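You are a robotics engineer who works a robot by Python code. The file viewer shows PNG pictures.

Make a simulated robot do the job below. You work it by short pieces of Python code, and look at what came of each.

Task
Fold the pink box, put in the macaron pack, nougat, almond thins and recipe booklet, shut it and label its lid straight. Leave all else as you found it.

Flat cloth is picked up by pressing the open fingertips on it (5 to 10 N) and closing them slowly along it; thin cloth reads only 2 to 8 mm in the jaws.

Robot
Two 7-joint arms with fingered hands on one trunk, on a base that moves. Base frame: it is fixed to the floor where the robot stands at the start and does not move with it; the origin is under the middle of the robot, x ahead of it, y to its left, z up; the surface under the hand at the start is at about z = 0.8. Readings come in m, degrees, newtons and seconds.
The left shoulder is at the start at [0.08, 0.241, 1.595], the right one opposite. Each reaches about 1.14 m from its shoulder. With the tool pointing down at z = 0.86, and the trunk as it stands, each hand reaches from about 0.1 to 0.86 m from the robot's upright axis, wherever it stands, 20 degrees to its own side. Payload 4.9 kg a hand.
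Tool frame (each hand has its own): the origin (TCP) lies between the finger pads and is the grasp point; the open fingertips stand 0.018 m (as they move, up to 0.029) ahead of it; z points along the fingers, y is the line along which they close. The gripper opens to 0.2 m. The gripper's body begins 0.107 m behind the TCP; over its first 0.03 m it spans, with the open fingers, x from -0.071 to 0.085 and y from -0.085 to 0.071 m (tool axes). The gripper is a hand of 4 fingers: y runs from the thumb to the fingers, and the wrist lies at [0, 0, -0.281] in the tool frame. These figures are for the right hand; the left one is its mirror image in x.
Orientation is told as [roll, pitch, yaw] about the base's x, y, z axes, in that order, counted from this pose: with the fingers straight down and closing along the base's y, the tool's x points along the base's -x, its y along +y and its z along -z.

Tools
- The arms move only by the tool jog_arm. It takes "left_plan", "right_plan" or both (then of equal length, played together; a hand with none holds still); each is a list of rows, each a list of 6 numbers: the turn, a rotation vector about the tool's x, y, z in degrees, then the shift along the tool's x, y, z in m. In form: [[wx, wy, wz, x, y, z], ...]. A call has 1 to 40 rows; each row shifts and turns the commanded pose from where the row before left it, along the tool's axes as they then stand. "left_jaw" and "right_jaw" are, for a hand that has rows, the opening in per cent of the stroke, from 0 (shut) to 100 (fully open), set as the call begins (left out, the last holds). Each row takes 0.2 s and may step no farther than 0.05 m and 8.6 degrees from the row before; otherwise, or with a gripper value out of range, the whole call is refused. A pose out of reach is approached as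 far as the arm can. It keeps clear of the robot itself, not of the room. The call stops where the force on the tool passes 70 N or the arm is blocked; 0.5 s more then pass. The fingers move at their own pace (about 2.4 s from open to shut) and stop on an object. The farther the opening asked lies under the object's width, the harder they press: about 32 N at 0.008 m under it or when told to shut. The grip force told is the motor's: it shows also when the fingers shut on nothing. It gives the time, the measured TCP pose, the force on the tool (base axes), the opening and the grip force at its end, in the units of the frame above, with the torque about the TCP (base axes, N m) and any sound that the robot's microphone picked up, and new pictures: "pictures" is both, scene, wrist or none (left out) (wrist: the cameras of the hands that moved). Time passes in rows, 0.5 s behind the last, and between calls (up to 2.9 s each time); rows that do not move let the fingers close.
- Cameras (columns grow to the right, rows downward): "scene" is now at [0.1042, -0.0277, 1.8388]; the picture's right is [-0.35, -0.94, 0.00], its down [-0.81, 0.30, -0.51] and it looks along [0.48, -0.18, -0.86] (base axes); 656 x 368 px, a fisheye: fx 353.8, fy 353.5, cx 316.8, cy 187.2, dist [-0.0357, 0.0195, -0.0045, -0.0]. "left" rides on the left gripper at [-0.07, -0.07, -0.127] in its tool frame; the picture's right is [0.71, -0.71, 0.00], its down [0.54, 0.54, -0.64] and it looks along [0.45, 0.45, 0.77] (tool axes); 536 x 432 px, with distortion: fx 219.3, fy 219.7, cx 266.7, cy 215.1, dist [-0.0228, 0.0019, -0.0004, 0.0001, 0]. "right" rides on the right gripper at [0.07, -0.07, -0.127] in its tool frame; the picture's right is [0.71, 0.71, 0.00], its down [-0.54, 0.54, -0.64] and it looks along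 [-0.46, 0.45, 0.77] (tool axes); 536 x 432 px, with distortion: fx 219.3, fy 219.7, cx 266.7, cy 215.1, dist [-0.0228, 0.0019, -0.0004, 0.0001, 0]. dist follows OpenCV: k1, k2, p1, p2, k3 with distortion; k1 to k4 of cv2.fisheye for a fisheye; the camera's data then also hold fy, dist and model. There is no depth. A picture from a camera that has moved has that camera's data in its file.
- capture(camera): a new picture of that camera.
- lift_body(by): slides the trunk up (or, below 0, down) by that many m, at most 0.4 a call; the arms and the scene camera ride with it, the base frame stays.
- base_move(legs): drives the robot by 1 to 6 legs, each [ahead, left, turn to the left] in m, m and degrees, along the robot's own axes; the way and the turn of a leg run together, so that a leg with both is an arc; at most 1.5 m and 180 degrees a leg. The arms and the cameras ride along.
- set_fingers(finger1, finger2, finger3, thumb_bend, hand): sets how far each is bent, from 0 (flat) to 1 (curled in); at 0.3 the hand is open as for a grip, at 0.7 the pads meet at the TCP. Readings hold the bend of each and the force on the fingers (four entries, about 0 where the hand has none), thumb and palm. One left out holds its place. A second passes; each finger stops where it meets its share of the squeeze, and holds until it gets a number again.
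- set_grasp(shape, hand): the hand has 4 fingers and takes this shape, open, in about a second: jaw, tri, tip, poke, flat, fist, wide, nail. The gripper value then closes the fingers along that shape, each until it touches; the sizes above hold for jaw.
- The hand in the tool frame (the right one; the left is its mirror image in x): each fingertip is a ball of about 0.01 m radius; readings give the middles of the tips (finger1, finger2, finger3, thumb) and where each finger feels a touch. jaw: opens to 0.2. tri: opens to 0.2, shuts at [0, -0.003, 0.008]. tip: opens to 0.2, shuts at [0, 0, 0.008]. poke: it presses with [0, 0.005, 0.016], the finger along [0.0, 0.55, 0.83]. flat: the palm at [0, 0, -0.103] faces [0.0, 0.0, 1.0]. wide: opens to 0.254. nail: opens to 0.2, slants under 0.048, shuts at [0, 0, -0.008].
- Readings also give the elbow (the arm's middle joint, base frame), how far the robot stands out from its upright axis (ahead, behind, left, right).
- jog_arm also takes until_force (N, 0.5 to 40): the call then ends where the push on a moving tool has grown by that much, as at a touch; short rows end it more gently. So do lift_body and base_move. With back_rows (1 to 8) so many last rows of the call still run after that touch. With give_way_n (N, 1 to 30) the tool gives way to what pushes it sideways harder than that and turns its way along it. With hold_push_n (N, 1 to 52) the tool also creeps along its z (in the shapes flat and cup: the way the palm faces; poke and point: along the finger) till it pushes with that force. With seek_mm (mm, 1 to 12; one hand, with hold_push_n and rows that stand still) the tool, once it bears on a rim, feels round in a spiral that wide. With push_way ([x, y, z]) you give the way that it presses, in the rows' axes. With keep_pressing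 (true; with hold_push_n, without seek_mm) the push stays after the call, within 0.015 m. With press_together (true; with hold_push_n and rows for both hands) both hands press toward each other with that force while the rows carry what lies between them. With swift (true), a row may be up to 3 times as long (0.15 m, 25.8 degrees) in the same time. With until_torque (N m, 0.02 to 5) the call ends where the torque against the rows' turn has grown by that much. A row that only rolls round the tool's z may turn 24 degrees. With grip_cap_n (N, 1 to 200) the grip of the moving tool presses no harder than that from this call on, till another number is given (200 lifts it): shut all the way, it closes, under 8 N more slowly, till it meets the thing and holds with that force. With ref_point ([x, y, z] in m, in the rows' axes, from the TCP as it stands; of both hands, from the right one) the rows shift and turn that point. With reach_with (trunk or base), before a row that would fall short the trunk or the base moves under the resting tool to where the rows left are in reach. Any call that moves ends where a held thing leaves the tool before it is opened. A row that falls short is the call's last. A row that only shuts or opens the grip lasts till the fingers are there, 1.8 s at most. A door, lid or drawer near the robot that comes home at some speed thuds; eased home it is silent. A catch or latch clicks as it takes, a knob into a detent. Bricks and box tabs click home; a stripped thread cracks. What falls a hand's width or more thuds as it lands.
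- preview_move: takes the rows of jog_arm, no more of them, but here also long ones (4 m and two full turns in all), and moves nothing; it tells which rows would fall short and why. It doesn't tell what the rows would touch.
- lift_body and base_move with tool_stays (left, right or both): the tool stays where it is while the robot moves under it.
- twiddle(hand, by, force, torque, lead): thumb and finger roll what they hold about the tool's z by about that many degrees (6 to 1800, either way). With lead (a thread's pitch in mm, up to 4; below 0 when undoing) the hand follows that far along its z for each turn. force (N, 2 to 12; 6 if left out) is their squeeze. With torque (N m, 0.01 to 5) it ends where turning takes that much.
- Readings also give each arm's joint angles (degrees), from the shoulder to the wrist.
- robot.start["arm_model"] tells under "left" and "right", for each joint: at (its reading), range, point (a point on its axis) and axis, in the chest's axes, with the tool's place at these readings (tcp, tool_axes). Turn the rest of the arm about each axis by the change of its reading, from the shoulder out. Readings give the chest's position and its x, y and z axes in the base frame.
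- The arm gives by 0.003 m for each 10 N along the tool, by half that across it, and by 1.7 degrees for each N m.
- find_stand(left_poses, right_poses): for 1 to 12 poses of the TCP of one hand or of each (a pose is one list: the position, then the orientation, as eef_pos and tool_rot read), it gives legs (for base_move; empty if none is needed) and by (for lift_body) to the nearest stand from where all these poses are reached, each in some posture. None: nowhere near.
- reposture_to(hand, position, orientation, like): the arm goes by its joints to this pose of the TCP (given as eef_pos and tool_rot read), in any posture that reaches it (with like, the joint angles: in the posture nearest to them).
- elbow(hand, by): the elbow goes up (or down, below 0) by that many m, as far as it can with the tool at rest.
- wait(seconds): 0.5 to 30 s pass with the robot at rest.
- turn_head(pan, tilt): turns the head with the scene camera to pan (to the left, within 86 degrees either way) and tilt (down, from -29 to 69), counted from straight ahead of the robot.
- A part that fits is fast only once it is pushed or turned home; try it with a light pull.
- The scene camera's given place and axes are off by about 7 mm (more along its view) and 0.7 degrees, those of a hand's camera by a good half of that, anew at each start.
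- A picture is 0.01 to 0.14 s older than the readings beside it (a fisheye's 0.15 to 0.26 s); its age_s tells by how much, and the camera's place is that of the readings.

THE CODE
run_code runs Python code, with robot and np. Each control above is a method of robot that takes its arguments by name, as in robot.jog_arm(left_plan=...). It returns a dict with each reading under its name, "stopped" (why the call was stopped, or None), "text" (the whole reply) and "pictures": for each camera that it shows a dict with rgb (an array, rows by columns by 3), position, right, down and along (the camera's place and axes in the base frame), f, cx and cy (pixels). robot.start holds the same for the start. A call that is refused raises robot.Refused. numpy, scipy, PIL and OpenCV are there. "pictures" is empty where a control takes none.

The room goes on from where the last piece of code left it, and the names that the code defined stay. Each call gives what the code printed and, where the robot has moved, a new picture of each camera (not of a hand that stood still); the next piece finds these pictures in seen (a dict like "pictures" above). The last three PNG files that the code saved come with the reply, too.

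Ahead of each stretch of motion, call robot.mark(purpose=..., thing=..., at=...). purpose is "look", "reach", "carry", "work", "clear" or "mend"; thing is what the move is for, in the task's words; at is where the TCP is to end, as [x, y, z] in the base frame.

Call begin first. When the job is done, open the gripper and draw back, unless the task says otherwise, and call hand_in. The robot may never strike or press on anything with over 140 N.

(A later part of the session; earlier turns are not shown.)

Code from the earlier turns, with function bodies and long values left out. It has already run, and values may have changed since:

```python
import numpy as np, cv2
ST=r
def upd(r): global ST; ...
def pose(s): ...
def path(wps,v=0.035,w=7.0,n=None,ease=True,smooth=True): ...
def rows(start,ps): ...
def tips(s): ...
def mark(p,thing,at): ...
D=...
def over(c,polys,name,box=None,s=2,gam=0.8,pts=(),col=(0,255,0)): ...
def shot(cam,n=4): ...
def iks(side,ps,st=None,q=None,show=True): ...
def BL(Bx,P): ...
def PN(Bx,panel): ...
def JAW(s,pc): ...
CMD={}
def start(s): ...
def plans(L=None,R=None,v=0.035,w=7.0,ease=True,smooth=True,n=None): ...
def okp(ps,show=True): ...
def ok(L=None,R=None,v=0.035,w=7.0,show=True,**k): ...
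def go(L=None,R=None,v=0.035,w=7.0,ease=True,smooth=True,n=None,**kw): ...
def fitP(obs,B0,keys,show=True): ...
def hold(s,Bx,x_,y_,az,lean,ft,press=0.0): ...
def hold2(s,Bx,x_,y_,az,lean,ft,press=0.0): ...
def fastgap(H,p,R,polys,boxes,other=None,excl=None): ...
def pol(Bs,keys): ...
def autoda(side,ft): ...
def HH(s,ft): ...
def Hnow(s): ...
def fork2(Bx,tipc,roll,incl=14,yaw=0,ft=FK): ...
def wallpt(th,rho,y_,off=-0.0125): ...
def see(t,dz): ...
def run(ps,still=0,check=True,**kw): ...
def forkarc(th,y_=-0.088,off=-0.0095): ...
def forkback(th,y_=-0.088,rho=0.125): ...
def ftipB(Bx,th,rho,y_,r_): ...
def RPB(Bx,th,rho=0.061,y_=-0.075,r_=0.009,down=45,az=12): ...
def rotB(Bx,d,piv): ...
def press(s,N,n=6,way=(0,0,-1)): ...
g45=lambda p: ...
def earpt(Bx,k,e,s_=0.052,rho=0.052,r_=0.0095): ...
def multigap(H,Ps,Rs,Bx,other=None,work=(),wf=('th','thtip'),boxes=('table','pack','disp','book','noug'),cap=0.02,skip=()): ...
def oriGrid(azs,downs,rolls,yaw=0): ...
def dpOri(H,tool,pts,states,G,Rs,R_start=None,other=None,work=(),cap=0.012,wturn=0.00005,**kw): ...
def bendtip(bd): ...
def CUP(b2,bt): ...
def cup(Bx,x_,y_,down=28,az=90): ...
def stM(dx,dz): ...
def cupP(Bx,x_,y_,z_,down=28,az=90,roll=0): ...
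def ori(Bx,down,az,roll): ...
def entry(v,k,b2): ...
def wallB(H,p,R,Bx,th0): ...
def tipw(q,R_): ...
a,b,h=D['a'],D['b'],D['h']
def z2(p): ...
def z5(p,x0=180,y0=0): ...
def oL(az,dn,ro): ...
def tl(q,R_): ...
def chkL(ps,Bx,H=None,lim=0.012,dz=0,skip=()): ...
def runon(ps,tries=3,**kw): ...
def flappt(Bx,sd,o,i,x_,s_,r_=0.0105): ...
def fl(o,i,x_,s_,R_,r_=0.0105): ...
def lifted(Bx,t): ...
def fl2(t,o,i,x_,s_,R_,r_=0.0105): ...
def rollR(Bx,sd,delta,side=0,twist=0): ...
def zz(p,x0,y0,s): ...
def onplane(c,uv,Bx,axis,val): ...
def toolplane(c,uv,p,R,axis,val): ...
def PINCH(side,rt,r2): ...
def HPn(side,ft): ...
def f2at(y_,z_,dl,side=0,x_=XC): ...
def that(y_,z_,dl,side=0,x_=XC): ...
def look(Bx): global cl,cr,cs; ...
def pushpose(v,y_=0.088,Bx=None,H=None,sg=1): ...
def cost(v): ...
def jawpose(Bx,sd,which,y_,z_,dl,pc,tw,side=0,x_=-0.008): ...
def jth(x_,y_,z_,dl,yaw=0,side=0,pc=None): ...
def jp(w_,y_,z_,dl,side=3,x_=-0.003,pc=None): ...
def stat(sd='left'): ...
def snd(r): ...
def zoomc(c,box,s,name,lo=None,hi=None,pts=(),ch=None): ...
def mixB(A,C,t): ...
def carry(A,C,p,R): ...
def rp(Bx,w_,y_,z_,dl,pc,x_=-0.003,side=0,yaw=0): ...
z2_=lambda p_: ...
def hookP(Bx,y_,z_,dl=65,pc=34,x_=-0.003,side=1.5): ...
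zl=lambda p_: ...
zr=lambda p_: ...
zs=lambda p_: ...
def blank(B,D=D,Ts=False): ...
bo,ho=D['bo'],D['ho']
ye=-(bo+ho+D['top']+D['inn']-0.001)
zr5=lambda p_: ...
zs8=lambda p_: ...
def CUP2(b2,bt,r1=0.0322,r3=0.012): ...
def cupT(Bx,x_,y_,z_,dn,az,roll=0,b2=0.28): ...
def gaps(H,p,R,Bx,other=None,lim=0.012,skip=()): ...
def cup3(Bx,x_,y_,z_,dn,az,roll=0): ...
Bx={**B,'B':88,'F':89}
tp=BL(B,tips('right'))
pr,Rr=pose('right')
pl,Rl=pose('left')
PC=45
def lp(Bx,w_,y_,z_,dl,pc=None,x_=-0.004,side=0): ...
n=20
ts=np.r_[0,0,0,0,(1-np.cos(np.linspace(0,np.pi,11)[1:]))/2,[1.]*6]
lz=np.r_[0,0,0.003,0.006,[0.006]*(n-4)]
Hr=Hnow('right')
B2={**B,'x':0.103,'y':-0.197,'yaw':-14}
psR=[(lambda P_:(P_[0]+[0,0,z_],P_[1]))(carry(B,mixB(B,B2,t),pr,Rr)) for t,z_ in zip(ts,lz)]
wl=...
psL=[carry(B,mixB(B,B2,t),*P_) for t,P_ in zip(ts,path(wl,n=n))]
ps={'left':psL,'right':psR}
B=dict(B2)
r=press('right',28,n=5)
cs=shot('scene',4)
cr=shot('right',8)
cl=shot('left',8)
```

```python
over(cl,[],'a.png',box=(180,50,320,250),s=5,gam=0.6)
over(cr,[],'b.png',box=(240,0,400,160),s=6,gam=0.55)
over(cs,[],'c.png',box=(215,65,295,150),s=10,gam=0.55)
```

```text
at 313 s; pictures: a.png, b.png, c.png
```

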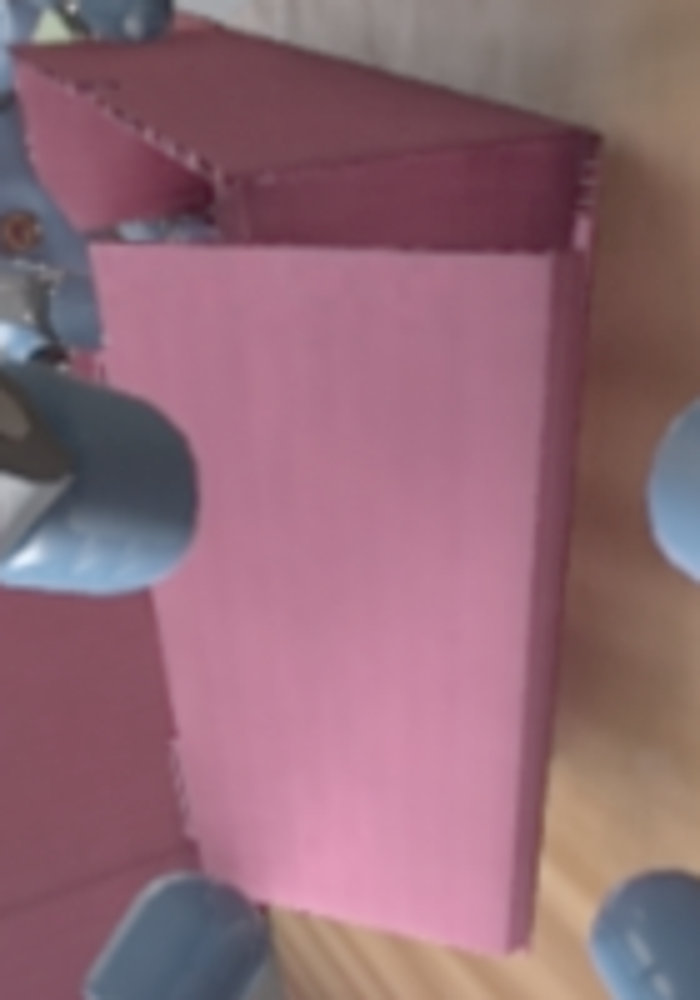

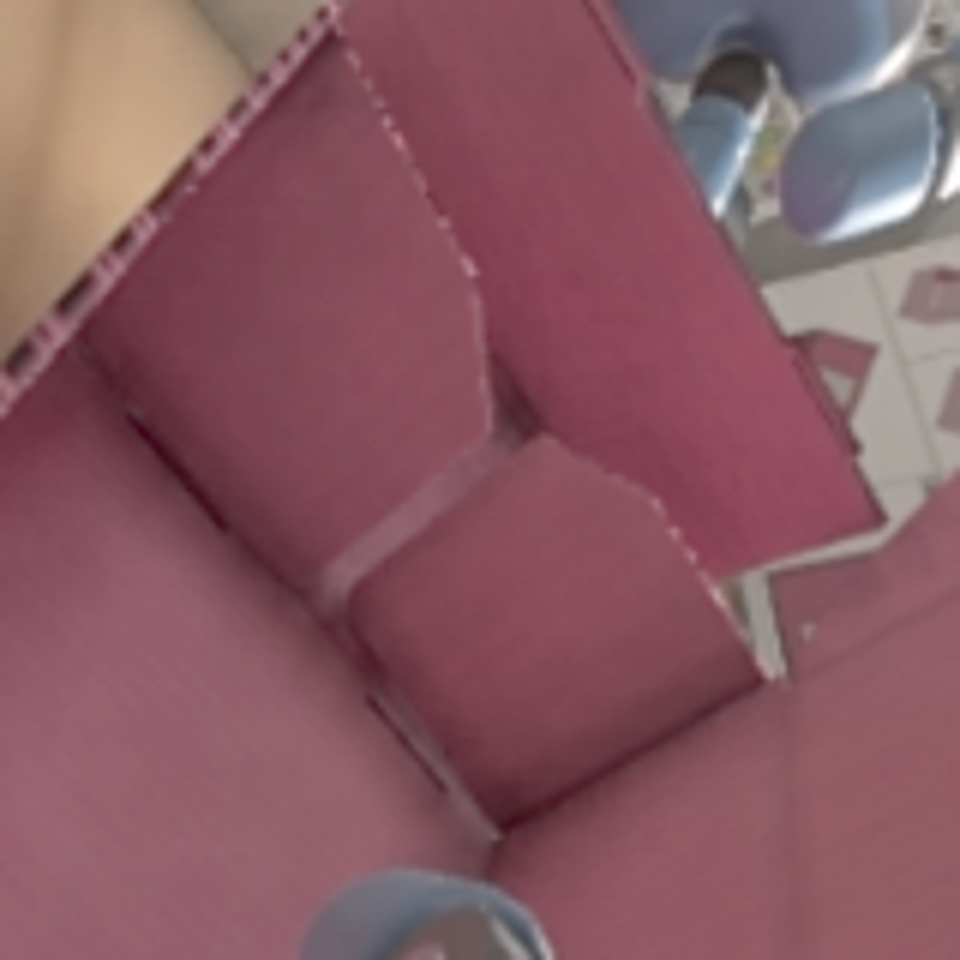

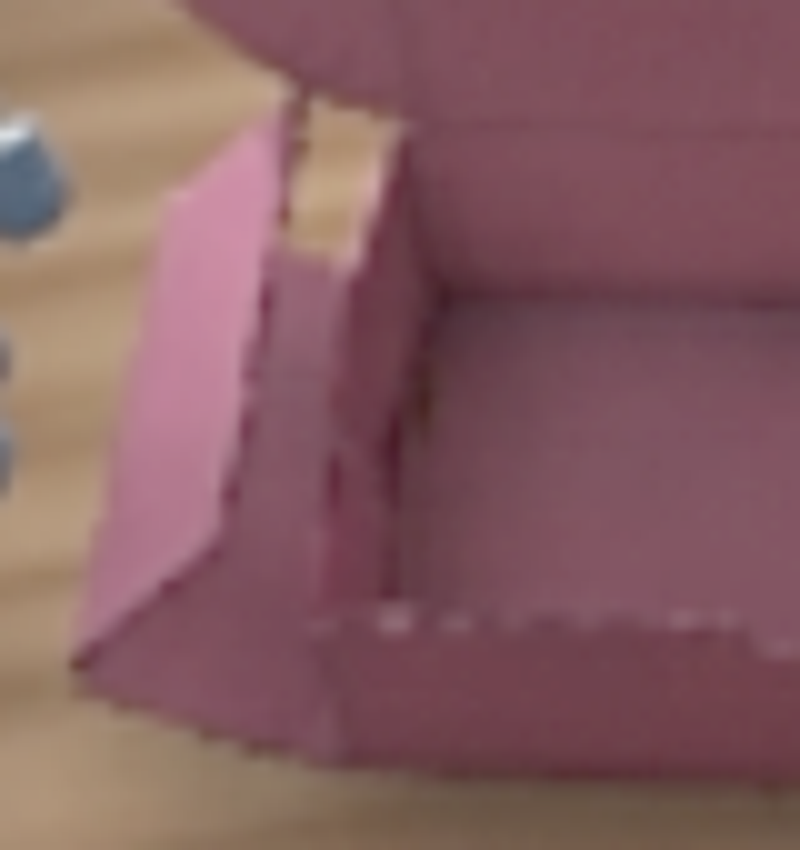

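```python
za=lambda p_: zz(p_,180,50,5); zb=lambda p_: zz(p_,240,0,6); zc=lambda p_: zz(p_,215,65,10)
yt=bo+ho+D['top']; yE=yt+D['inn']-0.001
obs=[(cl,'iL',(-D['ia'],yE),za((90,243))),(cl,'iL',(-D['ia'],yt),za((556,252))),(cl,'iL',(D['ia'],yt),za((508,955))),(cl,'base',(-a,bo),za((598,138))),(cl,'F',(-a-h,b),za((222,180))),(cl,'F',(-a-h,-b),za((12,48))),(cl,'oL',(-a,bo+ho),za((583,215))),
(cr,'iL',(D['ia'],yE),zb((886,520))),(cr,'base',(a-0.001,b-0.001),zb((500,835))),(cr,'B',(a+h,b),zb((770,680))),(cr,'F',(-a-h,b),zb((335,10))),
(cr,'eFL',(-a-h+.002,b+D['ear']-.02),zb((475,272))),(cr,'eFL',(-a-h+.02,b+D['ear']),zb((492,425))),(cr,'eBL',(a+h-.02,b+D['ear']),zb((543,435))),(cr,'eBL',(a+.001,b+D['ear']),zb((345,600))),(cr,'eFL',(-a-.001,b+D['ear']),zb((312,590))),
(cs,'oL',(-a,bo+ho),zc((72,668))),(cs,'iL',(-D['ia'],yE),zc((222,545))),(cs,'iL',(D['ia'],yE),zc((292,100))),(cs,'base',(a,b),zc((440,293))),(cs,'base',(-a,bo),zc((320,765))),(cs,'iR',(-D['ia'],ye),zz((922,588),170,0,4)),(cs,'iR',(D['ia'],ye),zz((910,404),170,0,4)),(cr,'base',(-a,-b),z2_((287,365)))]
B=fitP(obs,B,['x','y','yaw','F','B','oL','iL','eFL','eBL'])
over(cl,blank(B),'l.png',s=2); print(BL(B,tips('left')).round(4)); print(BL(B,blank(B)['iL']).round(3),BL(B,blank(B)['oL']).round(3))
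```

```text
res [-0.7 -1.1 -1.5  3.8  0.1  1.6  0.7 -2.9  1.8 -1.5 -1.1 -1.2  0.9  0.1
 -0.7  2.  -0.8  1.6 -0.2  0.5 -1.4  1.1  1.5  1.6 -4.3 -0.  -0.9  2.9
  1.8 -0.  -5.3 -1.9 -1.2  1.9 -2.6 -0.4 -0.4 -2.3 -2.1 -0.6  0.8  0.5
  0.1 -1.6 -0.4 -0.6  0.1  0.3] {'x': 0.1086, 'y': -0.1923, 'yaw': -14.8584, 'F': 92.2738, 'B': 88.9763, 'oL': 33.9536, 'iL': 98.4994, 'eFL': 84.9514, 'eBL': 71.6236}
[[-0.0537  0.2029  0.1204]
 [ 0.024   0.205   0.1198]
 [ 0.0232  0.2375  0.0509]
 [-0.0537  0.2374  0.0501]]
[[-0.074  0.191  0.05 ]
 [-0.074  0.14   0.107]
 [ 0.075  0.14   0.107]
 [ 0.075  0.191  0.05 ]] [[-0.081  0.126  0.   ]
 [-0.081  0.191  0.044]
 [ 0.081  0.191  0.044]
 [ 0.081  0.126  0.   ]]
at 313 s; pictures: l.png
```

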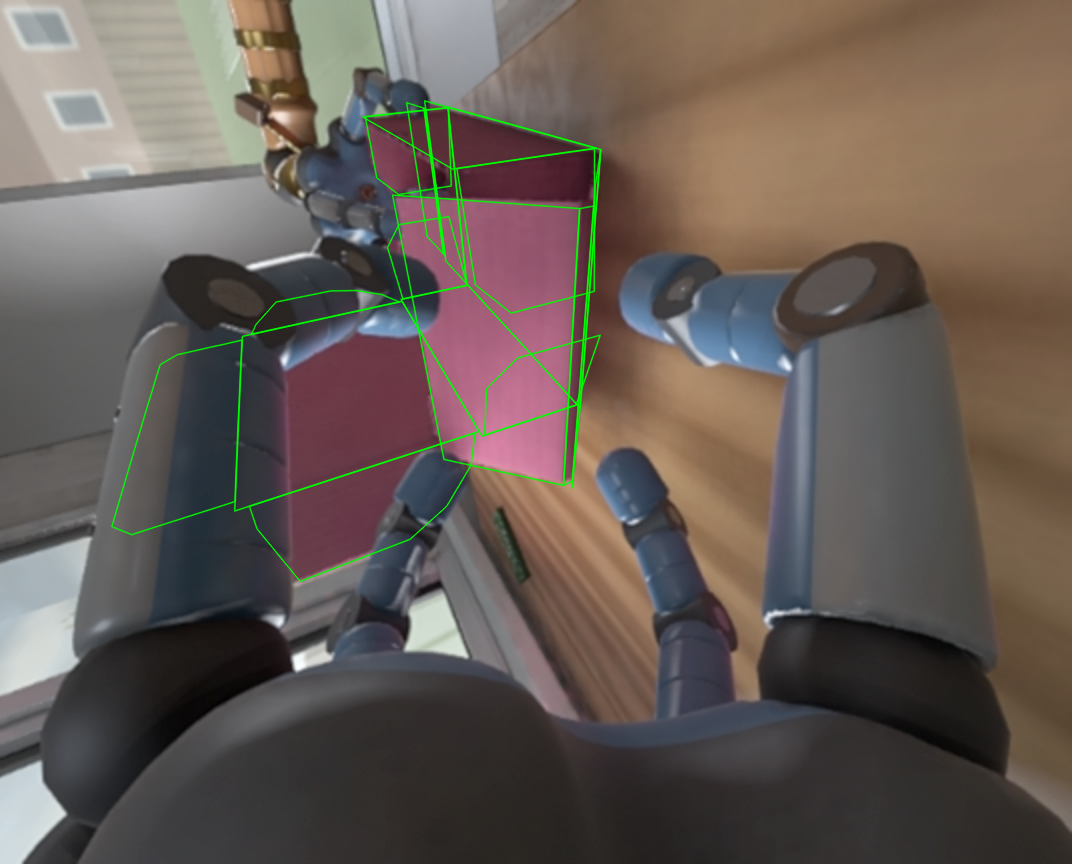

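```python
wp=[lp(B,'out',0.208,0.027,21,x_=-0.007),lp(B,'out',0.180,0.025,20,x_=-0.005),lp(B,'out',0.160,0.036,20),lp(B,'out',0.147,0.046,27),lp(B,'out',0.139,0.050,44,side=2)]
good,ps=ok(L=wp,v=0.012,w=6)
HJ=HH('left',JAW('left',45)); HR=(Hnow('right'),*pose('right'))
chkL(ps,B,H=HJ,skip=('oL','tL','iL','eFL','eBL'))
mark('mend','pink box left side wall',wp[-1][0])
r=runon(ps,until_force=14); snd(r)
stat(); B.update(oL=88,iL=100,eFL=90,eBL=90); look(B)
```

```text
{'left': 14} ['every row is in reach']
  err left [-1.5 -0.9 -0.1] 0.5
t 318.2 stopped: None
  left [ 0.1323 -0.0781  0.0874] F(table) [ 0.6  2.1 -1.9] w 0.0917 ff [0.1, 0.1, 1.7, 0.1, 0.1, 0.1] q [47, 42, -76, 86, 85, -82, -31]
    left_touch : [None, None, [0.0549, 0.0067, 0.0203], None]
    right_still pressing with : 28
    right_touch : [None, [0.0011, 0.0881, 0.0078], [-0.055, 0.0035, -0.0439], [-0.0003, -0.0716, 0.0076]]
SOUND: []
tips [[-0.0459, 0.0833, 0.1049], [0.0318, 0.085, 0.1069], [0.0342, 0.1379, 0.0507], [-0.0441, 0.1375, 0.0485]]
ff [0.1, 0.1, 1.7, 0.1, 0.1, 0.1] w 0.0917
at 318 s; pictures: scene, left, c.png, b.png
```

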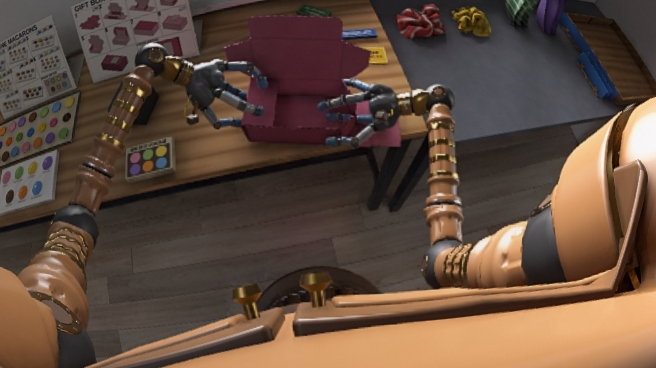

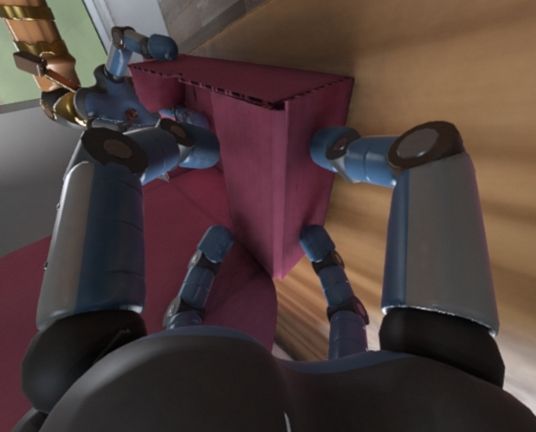

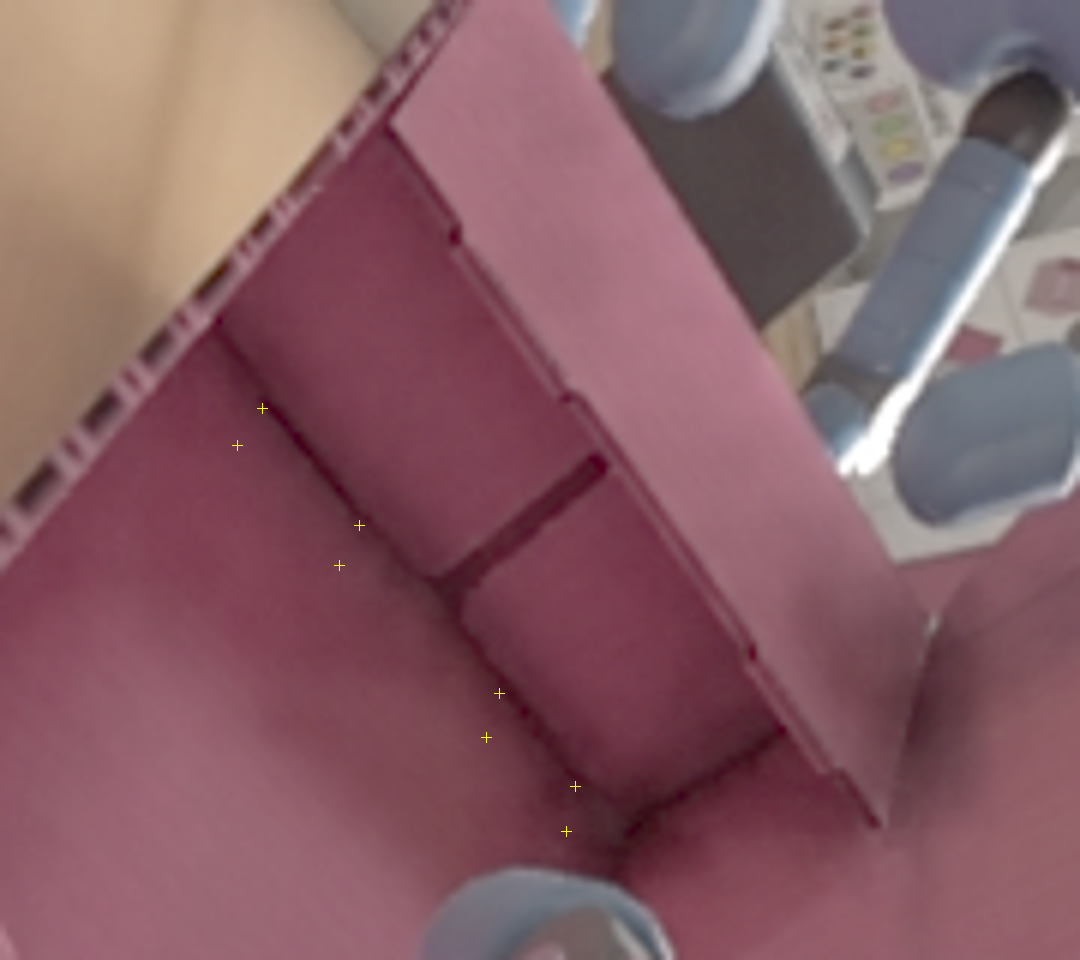

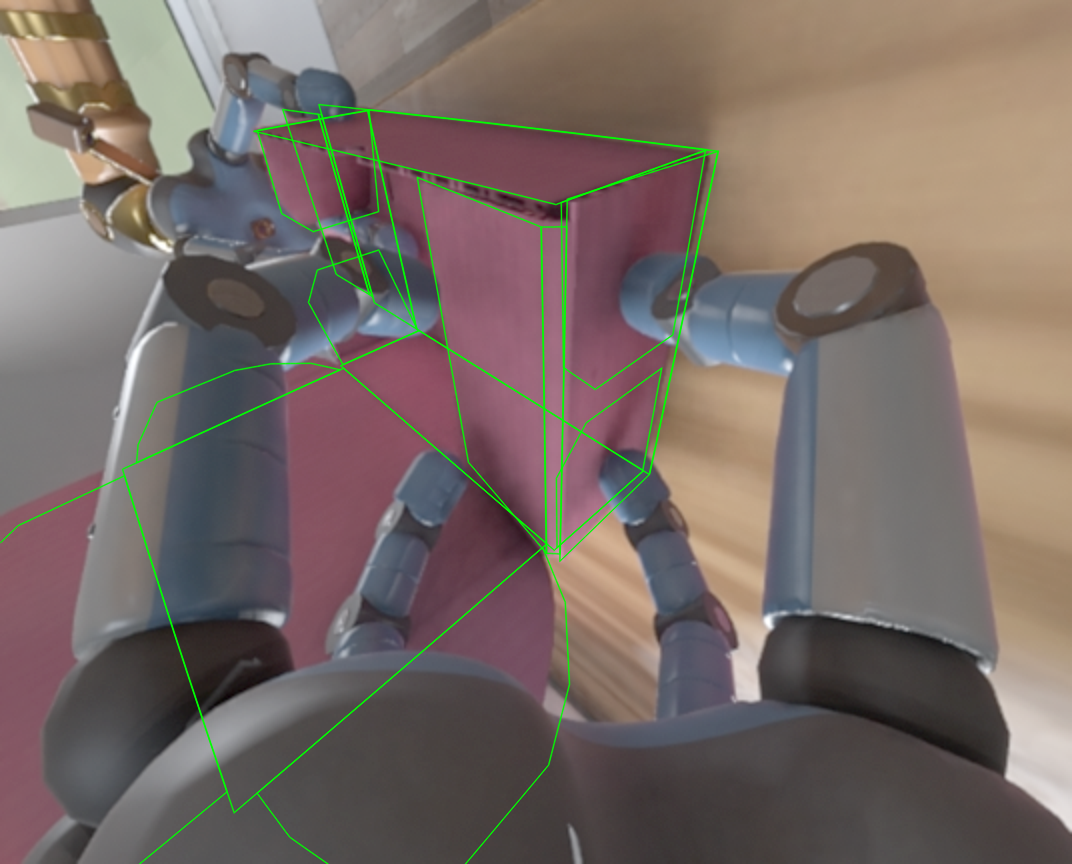

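```python
wp=[lp(B,'out',0.140,0.050,50,33,side=2,x_=-0.002),lp(B,'out',0.139,0.051,68,33,side=3,x_=-0.002),lp(B,'out',0.1385,0.047,84,33,side=3,x_=-0.002),lp(B,'out',0.1385,0.036,88,33,side=3,x_=-0.002)]
good,ps=ok(L=wp,v=0.010,w=6)
chkL(ps,B,H=HH('left',JAW('left',33)),skip=('oL','tL','iL','eFL','eBL'))
r=runon(ps,until_force=14,left_jaw=33); snd(r); stat()
q=lp(B,'out',0.1385,0.025,88,20,side=3,x_=-0.002)
r=runon(plans(L=[q],n=4,ease=False),left_jaw=20,until_force=16,still=2); snd(r); stat()
B.update(oL=90,iL=165); look(B)
```

```text
{'left': 10} ['every row is in reach']
t 320.3 stopped: stopped in row 8 (left hand): the force on the tool changed by as much as was asked; the commanded pose now lies on the row's line, as far along as the tool got
  left [ 0.135  -0.0814  0.076 ] F(table) [-0.4  3.1  0.9] w 0.0596 ff [0.5, 0.0, 1.7, 0.0, 1.5, 0.0] q [40, 50, -85, 96, 62, -86, -8]
    left_touch : [[-0.028, -0.0048, 0.0162], None, [0.0294, 0.0046, 0.0079], [-0.006, -0.0302, 0.0081]]
    right_still pressing with : 28
    right_touch : [None, [0.0009, 0.0867, 0.0095], [-0.0551, 0.0016, -0.0437], [0.0, -0.0727, 0.0074]]
SOUND: []
tips [[-0.0233, 0.0909, 0.0718], [0.0178, 0.0933, 0.0745], [0.0223, 0.1362, 0.0611], [-0.0269, 0.136, 0.0583]]
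ff [0.5, 0.0, 1.7, 0.0, 1.5, 0.0] w 0.0596
t 322.2 stopped: stopped in row 3 (left hand): the force on the tool changed by as much as was asked; the commanded pose now lies on the row's line, as far along as the tool got
  left [ 0.1356 -0.0776  0.06  ] F(table) [1.2 3.6 2.3] w 0.0372 ff [3.0, 3.2, 3.0, 0.0, 5.1, 0.1] q [37, 52, -87, 96, 56, -89, -4]
    left_touch : [[-0.0089, -0.0009, -0.0001], [0.0011, 0.0092, 0.0009], [0.0114, 0.0035, 0.0058], [-0.0059, -0.0143, 0.0043]]
    right_still pressing with : 28
    right_touch : [None, [0.0009, 0.087, 0.0085], [-0.0549, 0.0029, -0.0436], [-0.0003, -0.073, 0.0079]]
SOUND: []
tips [[-0.0125, 0.1055, 0.0563], [0.0059, 0.1062, 0.0574], [0.0076, 0.132, 0.0537], [-0.0175, 0.1307, 0.0493]]
ff [3.0, 3.2, 3.0, 0.0, 5.1, 0.1] w 0.0372
at 322 s; pictures: scene, left, c.png, b.png
```

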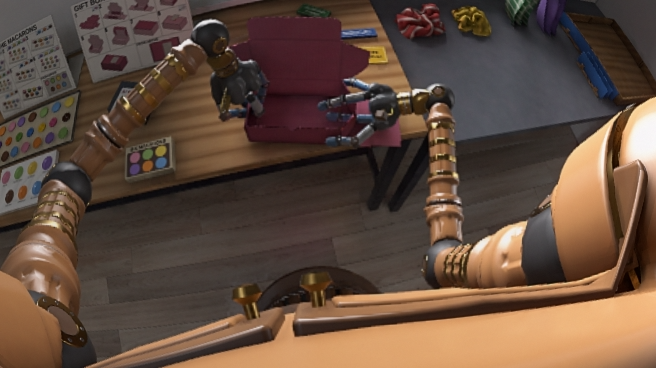

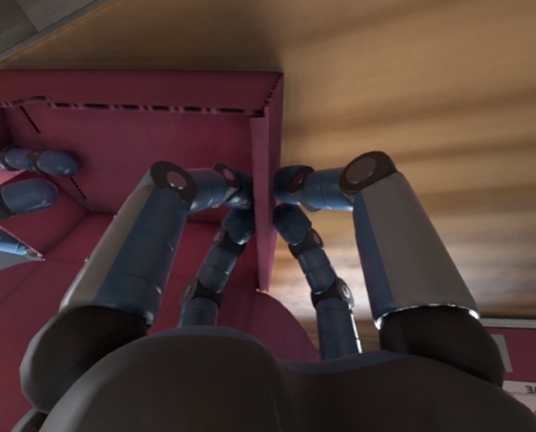

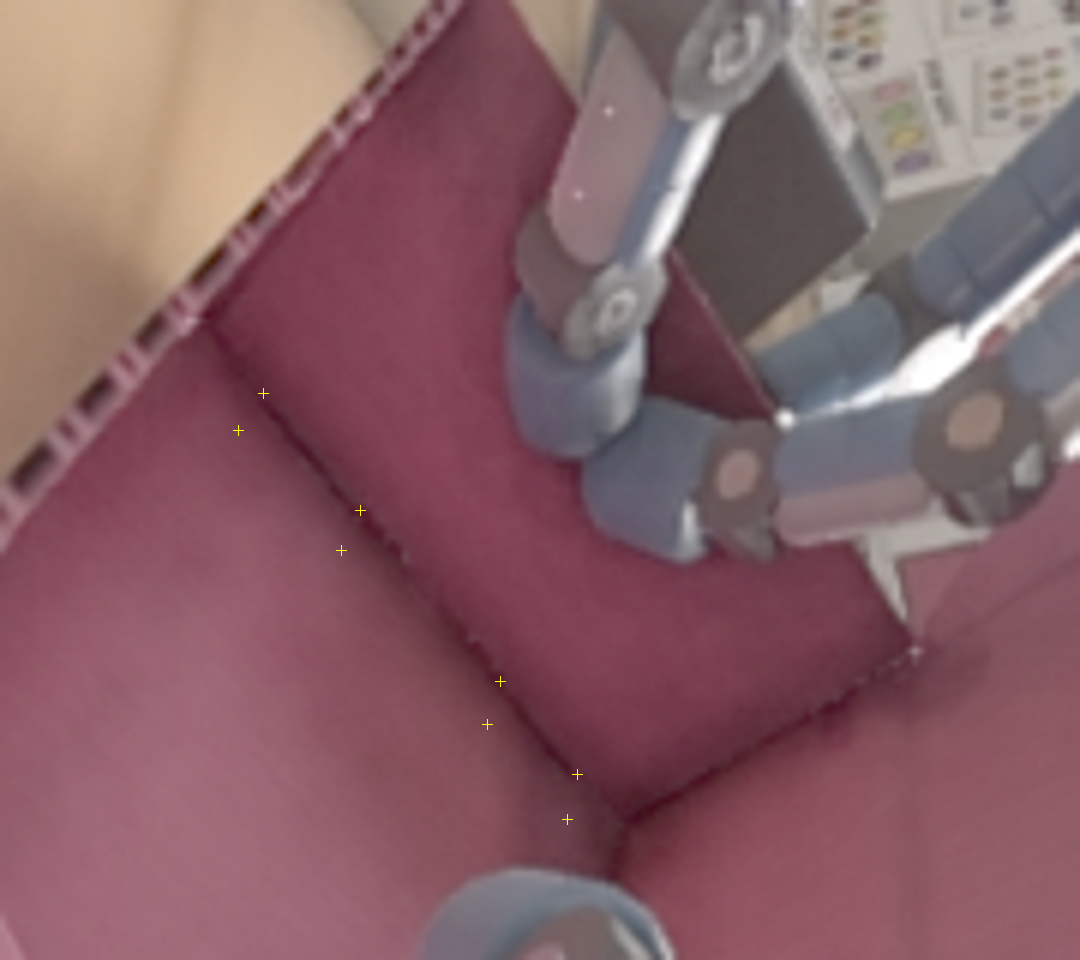

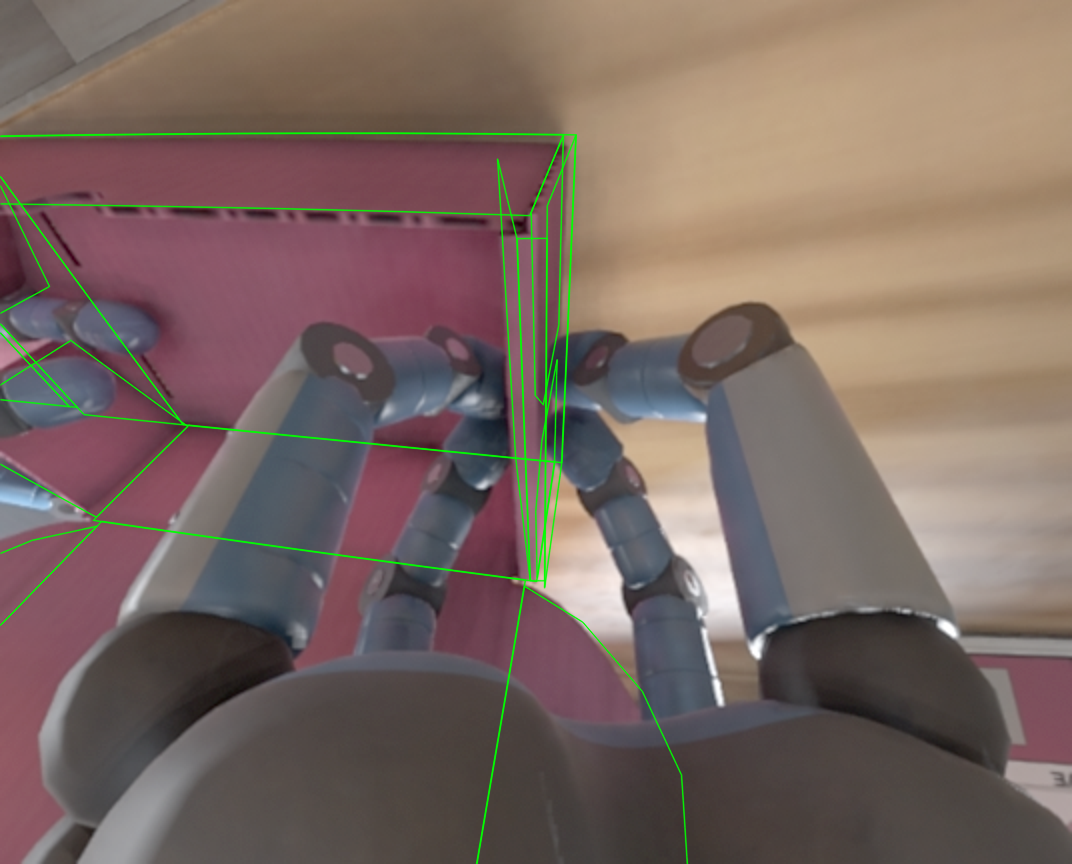

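```python
p,R=pose('left'); print(BL(B,p))
q=lp(B,'in',0.099,0.032,88,18,side=3,x_=-0.002); print(BL(B,q[0]))
r=runon(plans(L=[q],n=5,ease=True),left_jaw=18); snd(r); stat()
cr=shot('right',12); zoomc(cr,(245,45,345,155),9,'a.png',20,110,ch=0)
p,R=pose('left'); N_=PN(B,'base'); CMD.clear()
r=go(L=[(p+N_@[0,0.012,-0.004],R)],n=8,ease=False,until_force=9,still=0); snd(r); stat()
look(B)
```

```text
[-0.0033  0.1178  0.056 ]
[-0.0024  0.1191  0.0393]
t 323.7 stopped: stopped in row 5 (left hand): the held thing left the tool; the commanded pose is now the measured one
  left [ 0.1375 -0.0773  0.0468] F(table) [-0.3 -0.7  0.5] w 0.0361 ff [0.5, 0.4, 0.0, 0.0, 0.1, 0.0] q [35, 52, -89, 95, 53, -90, -1]
    left_touch : [[-0.0242, -0.0062, 0.0098], [0.0061, 0.0242, 0.0099], None, None]
    right_still pressing with : 28
    right_touch : [None, [0.0006, 0.0881, 0.0091], [-0.0549, 0.0033, -0.0446], [0.0001, -0.0713, 0.0084]]
  err left [-2.2 -0.5 -0.7] 0.4
t 324.5 stopped: None
  left [ 0.1346 -0.0771  0.0426] F(table) [ 0.6 -0.9  0.2] w 0.0354 ff [1.0, 0.5, 0.1, 0.1, 0.0, 0.0] q [35, 52, -89, 95, 52, -90, -1]
    left_touch : [[-0.0227, -0.006, 0.01], [0.0065, 0.0224, 0.0096], None, None]
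    right_still pressing with : 28
    right_touch : [None, [0.0006, 0.0886, 0.0086], [-0.0556, 0.003, -0.0443], [-0.0001, -0.0722, 0.0083]]
SOUND: []
tips [[-0.0241, 0.0983, 0.0293], [0.0165, 0.0977, 0.0311], [0.0155, 0.1377, 0.0297], [-0.0235, 0.1382, 0.0295]]
ff [1.0, 0.5, 0.1, 0.1, 0.0, 0.0] w 0.0354
t 326.7 stopped: stopped in row 8 (left hand): the force on the tool changed by as much as was asked; the commanded pose now lies on the row's line, as far along as the tool got
  left [ 0.1373 -0.0728  0.0421] F(table) [-1.8 -6.9  0.9] w 0.0354 ff [3.8, 3.7, 0.1, 0.1, 0.0, 0.0] q [35, 52, -89, 95, 52, -90, -2]
    left_touch : [[-0.0223, -0.0053, 0.0092], [0.0051, 0.0233, 0.0076], None, None]
    right_still pressing with : 28
    right_touch : [None, [0.0005, 0.0877, 0.0089], [-0.055, 0.0032, -0.0433], [0.0002, -0.072, 0.0087]]
SOUND: []
tips [[-0.0219, 0.1022, 0.0297], [0.017, 0.1032, 0.032], [0.0171, 0.1424, 0.0291], [-0.0219, 0.1431, 0.0289]]
ff [3.8, 3.7, 0.1, 0.1, 0.0, 0.0] w 0.0354
at 327 s; pictures: scene, left, a.png, c.png, b.png
```

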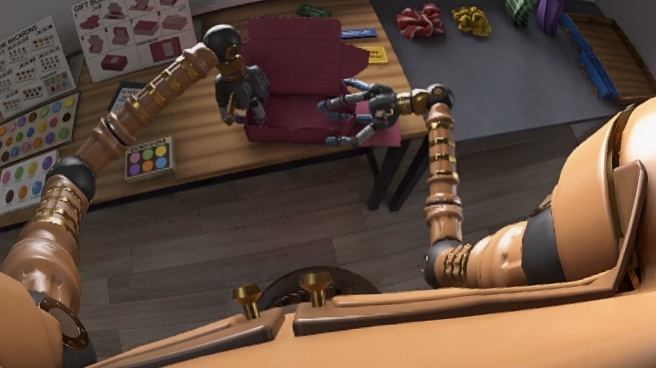

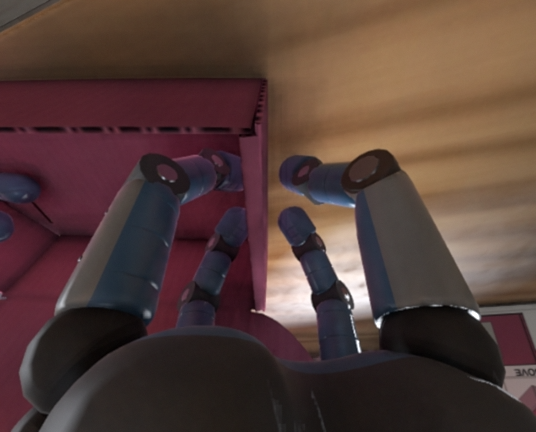

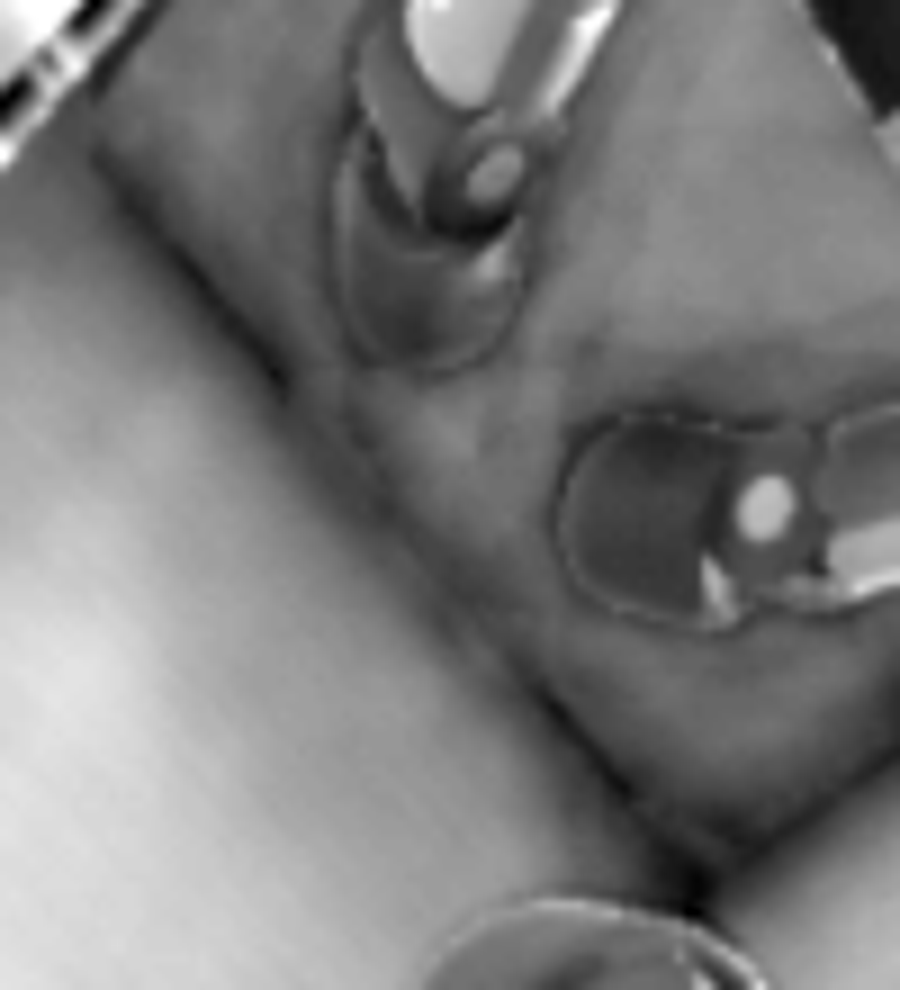

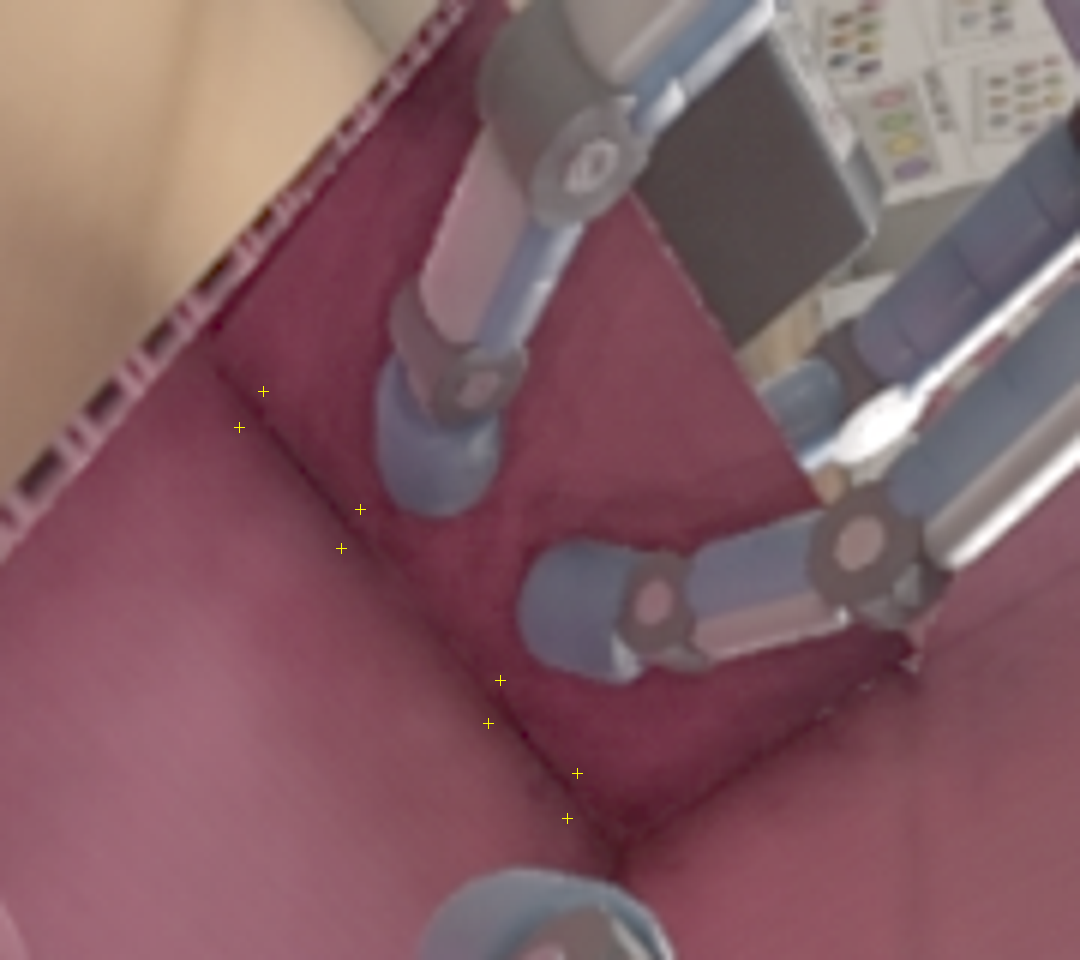

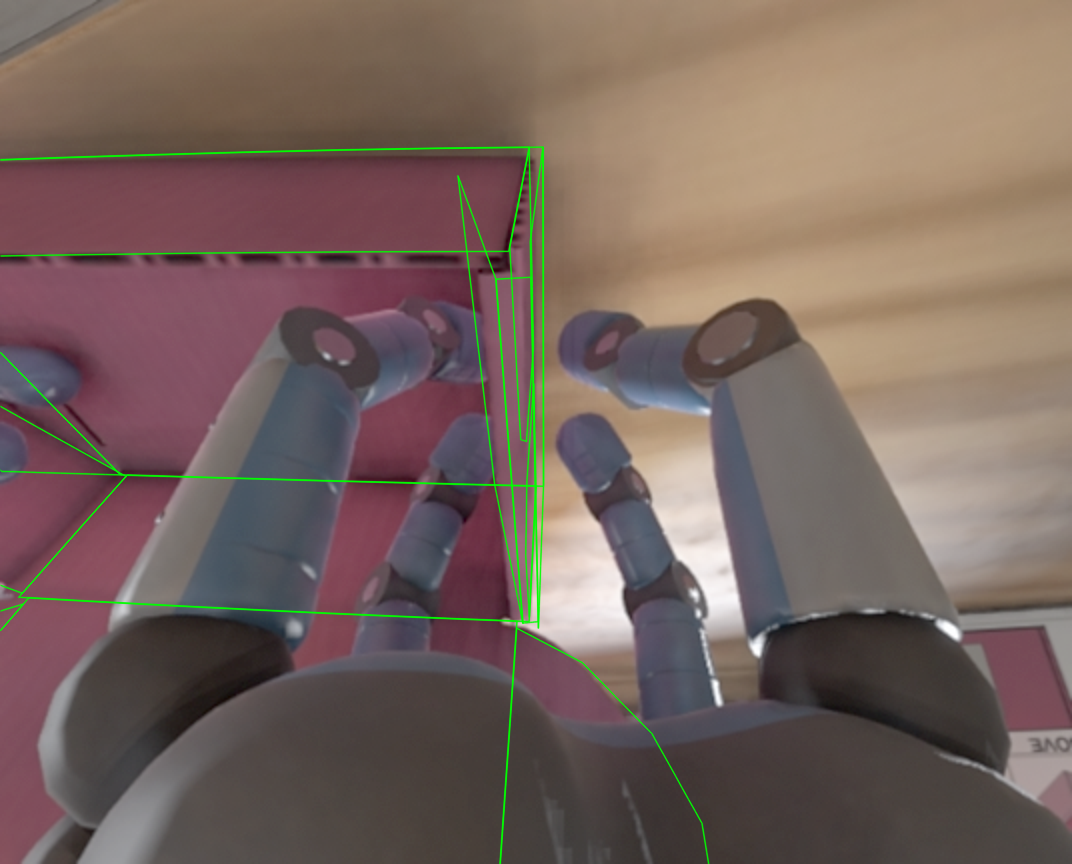

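```python
def heard(r): return [l for l in r['text'].split('\n') if any(w_ in l.lower() for w_ in ('sound','click','thud','heard','micro'))]
CMD.clear()
for k in range(4):
    p,R=start('left')
    a_=rows((p,R),path([(p,R),(p+N_@[0,0.003,-0.0015],R)],n=2,ease=False))
    r=upd(robot.jog_arm(left_plan=a_)); CMD['left']=(p+N_@[0,0.003,-0.0015],R)
    tp=BL(B,tips('left')); F_=np.array(r['left_force'])@N_
    print(r['t'],r['stopped'],'tips',tp[:2].mean(0).round(4),'F',F_.round(1),ST['left_finger forces'],'R',BL(B,pose('right')[0]).round(4),(np.array(r['right_force'])@N_).round(1),heard(r))
    if heard(r) or F_[1]<-20 or r['stopped']: break
look(B); cr=shot('right',12); zoomc(cr,(245,45,345,155),9,'a.png',20,110,ch=0)
```

```text
327.6 None tips [-0.0021  0.103   0.0299] F [ -1.9 -10.    4.5] [5.6, 5.3, 0.0, 0.1, 0.1, 0.0] R [-0.004  -0.099   0.0354] [-3.2  6.1 27.9] []
328.5 None tips [-0.0023  0.1032  0.0313] F [ -1.7 -13.3   8. ] [6.8, 7.2, 0.1, 0.0, 0.0, 0.1] R [-0.0041 -0.0989  0.0354] [-2.7  6.3 28.9] []
329.4 None tips [-0.003   0.1057  0.0304] F [ -2.  -18.1  10.3] [9.7, 8.9, 0.0, 0.0, 0.0, 0.0] R [-0.0042 -0.0988  0.0354] [-3.1  7.3 28.5] []
330.3 None tips [-0.001   0.1069  0.0291] F [ -1.8 -19.8   9.3] [10.7, 9.5, 0.0, 0.0, 0.0, 0.1] R [-0.0042 -0.0988  0.0355] [-2.9  8.  28.5] []
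at 330 s; pictures: scene, left, c.png, b.png, a.png
```

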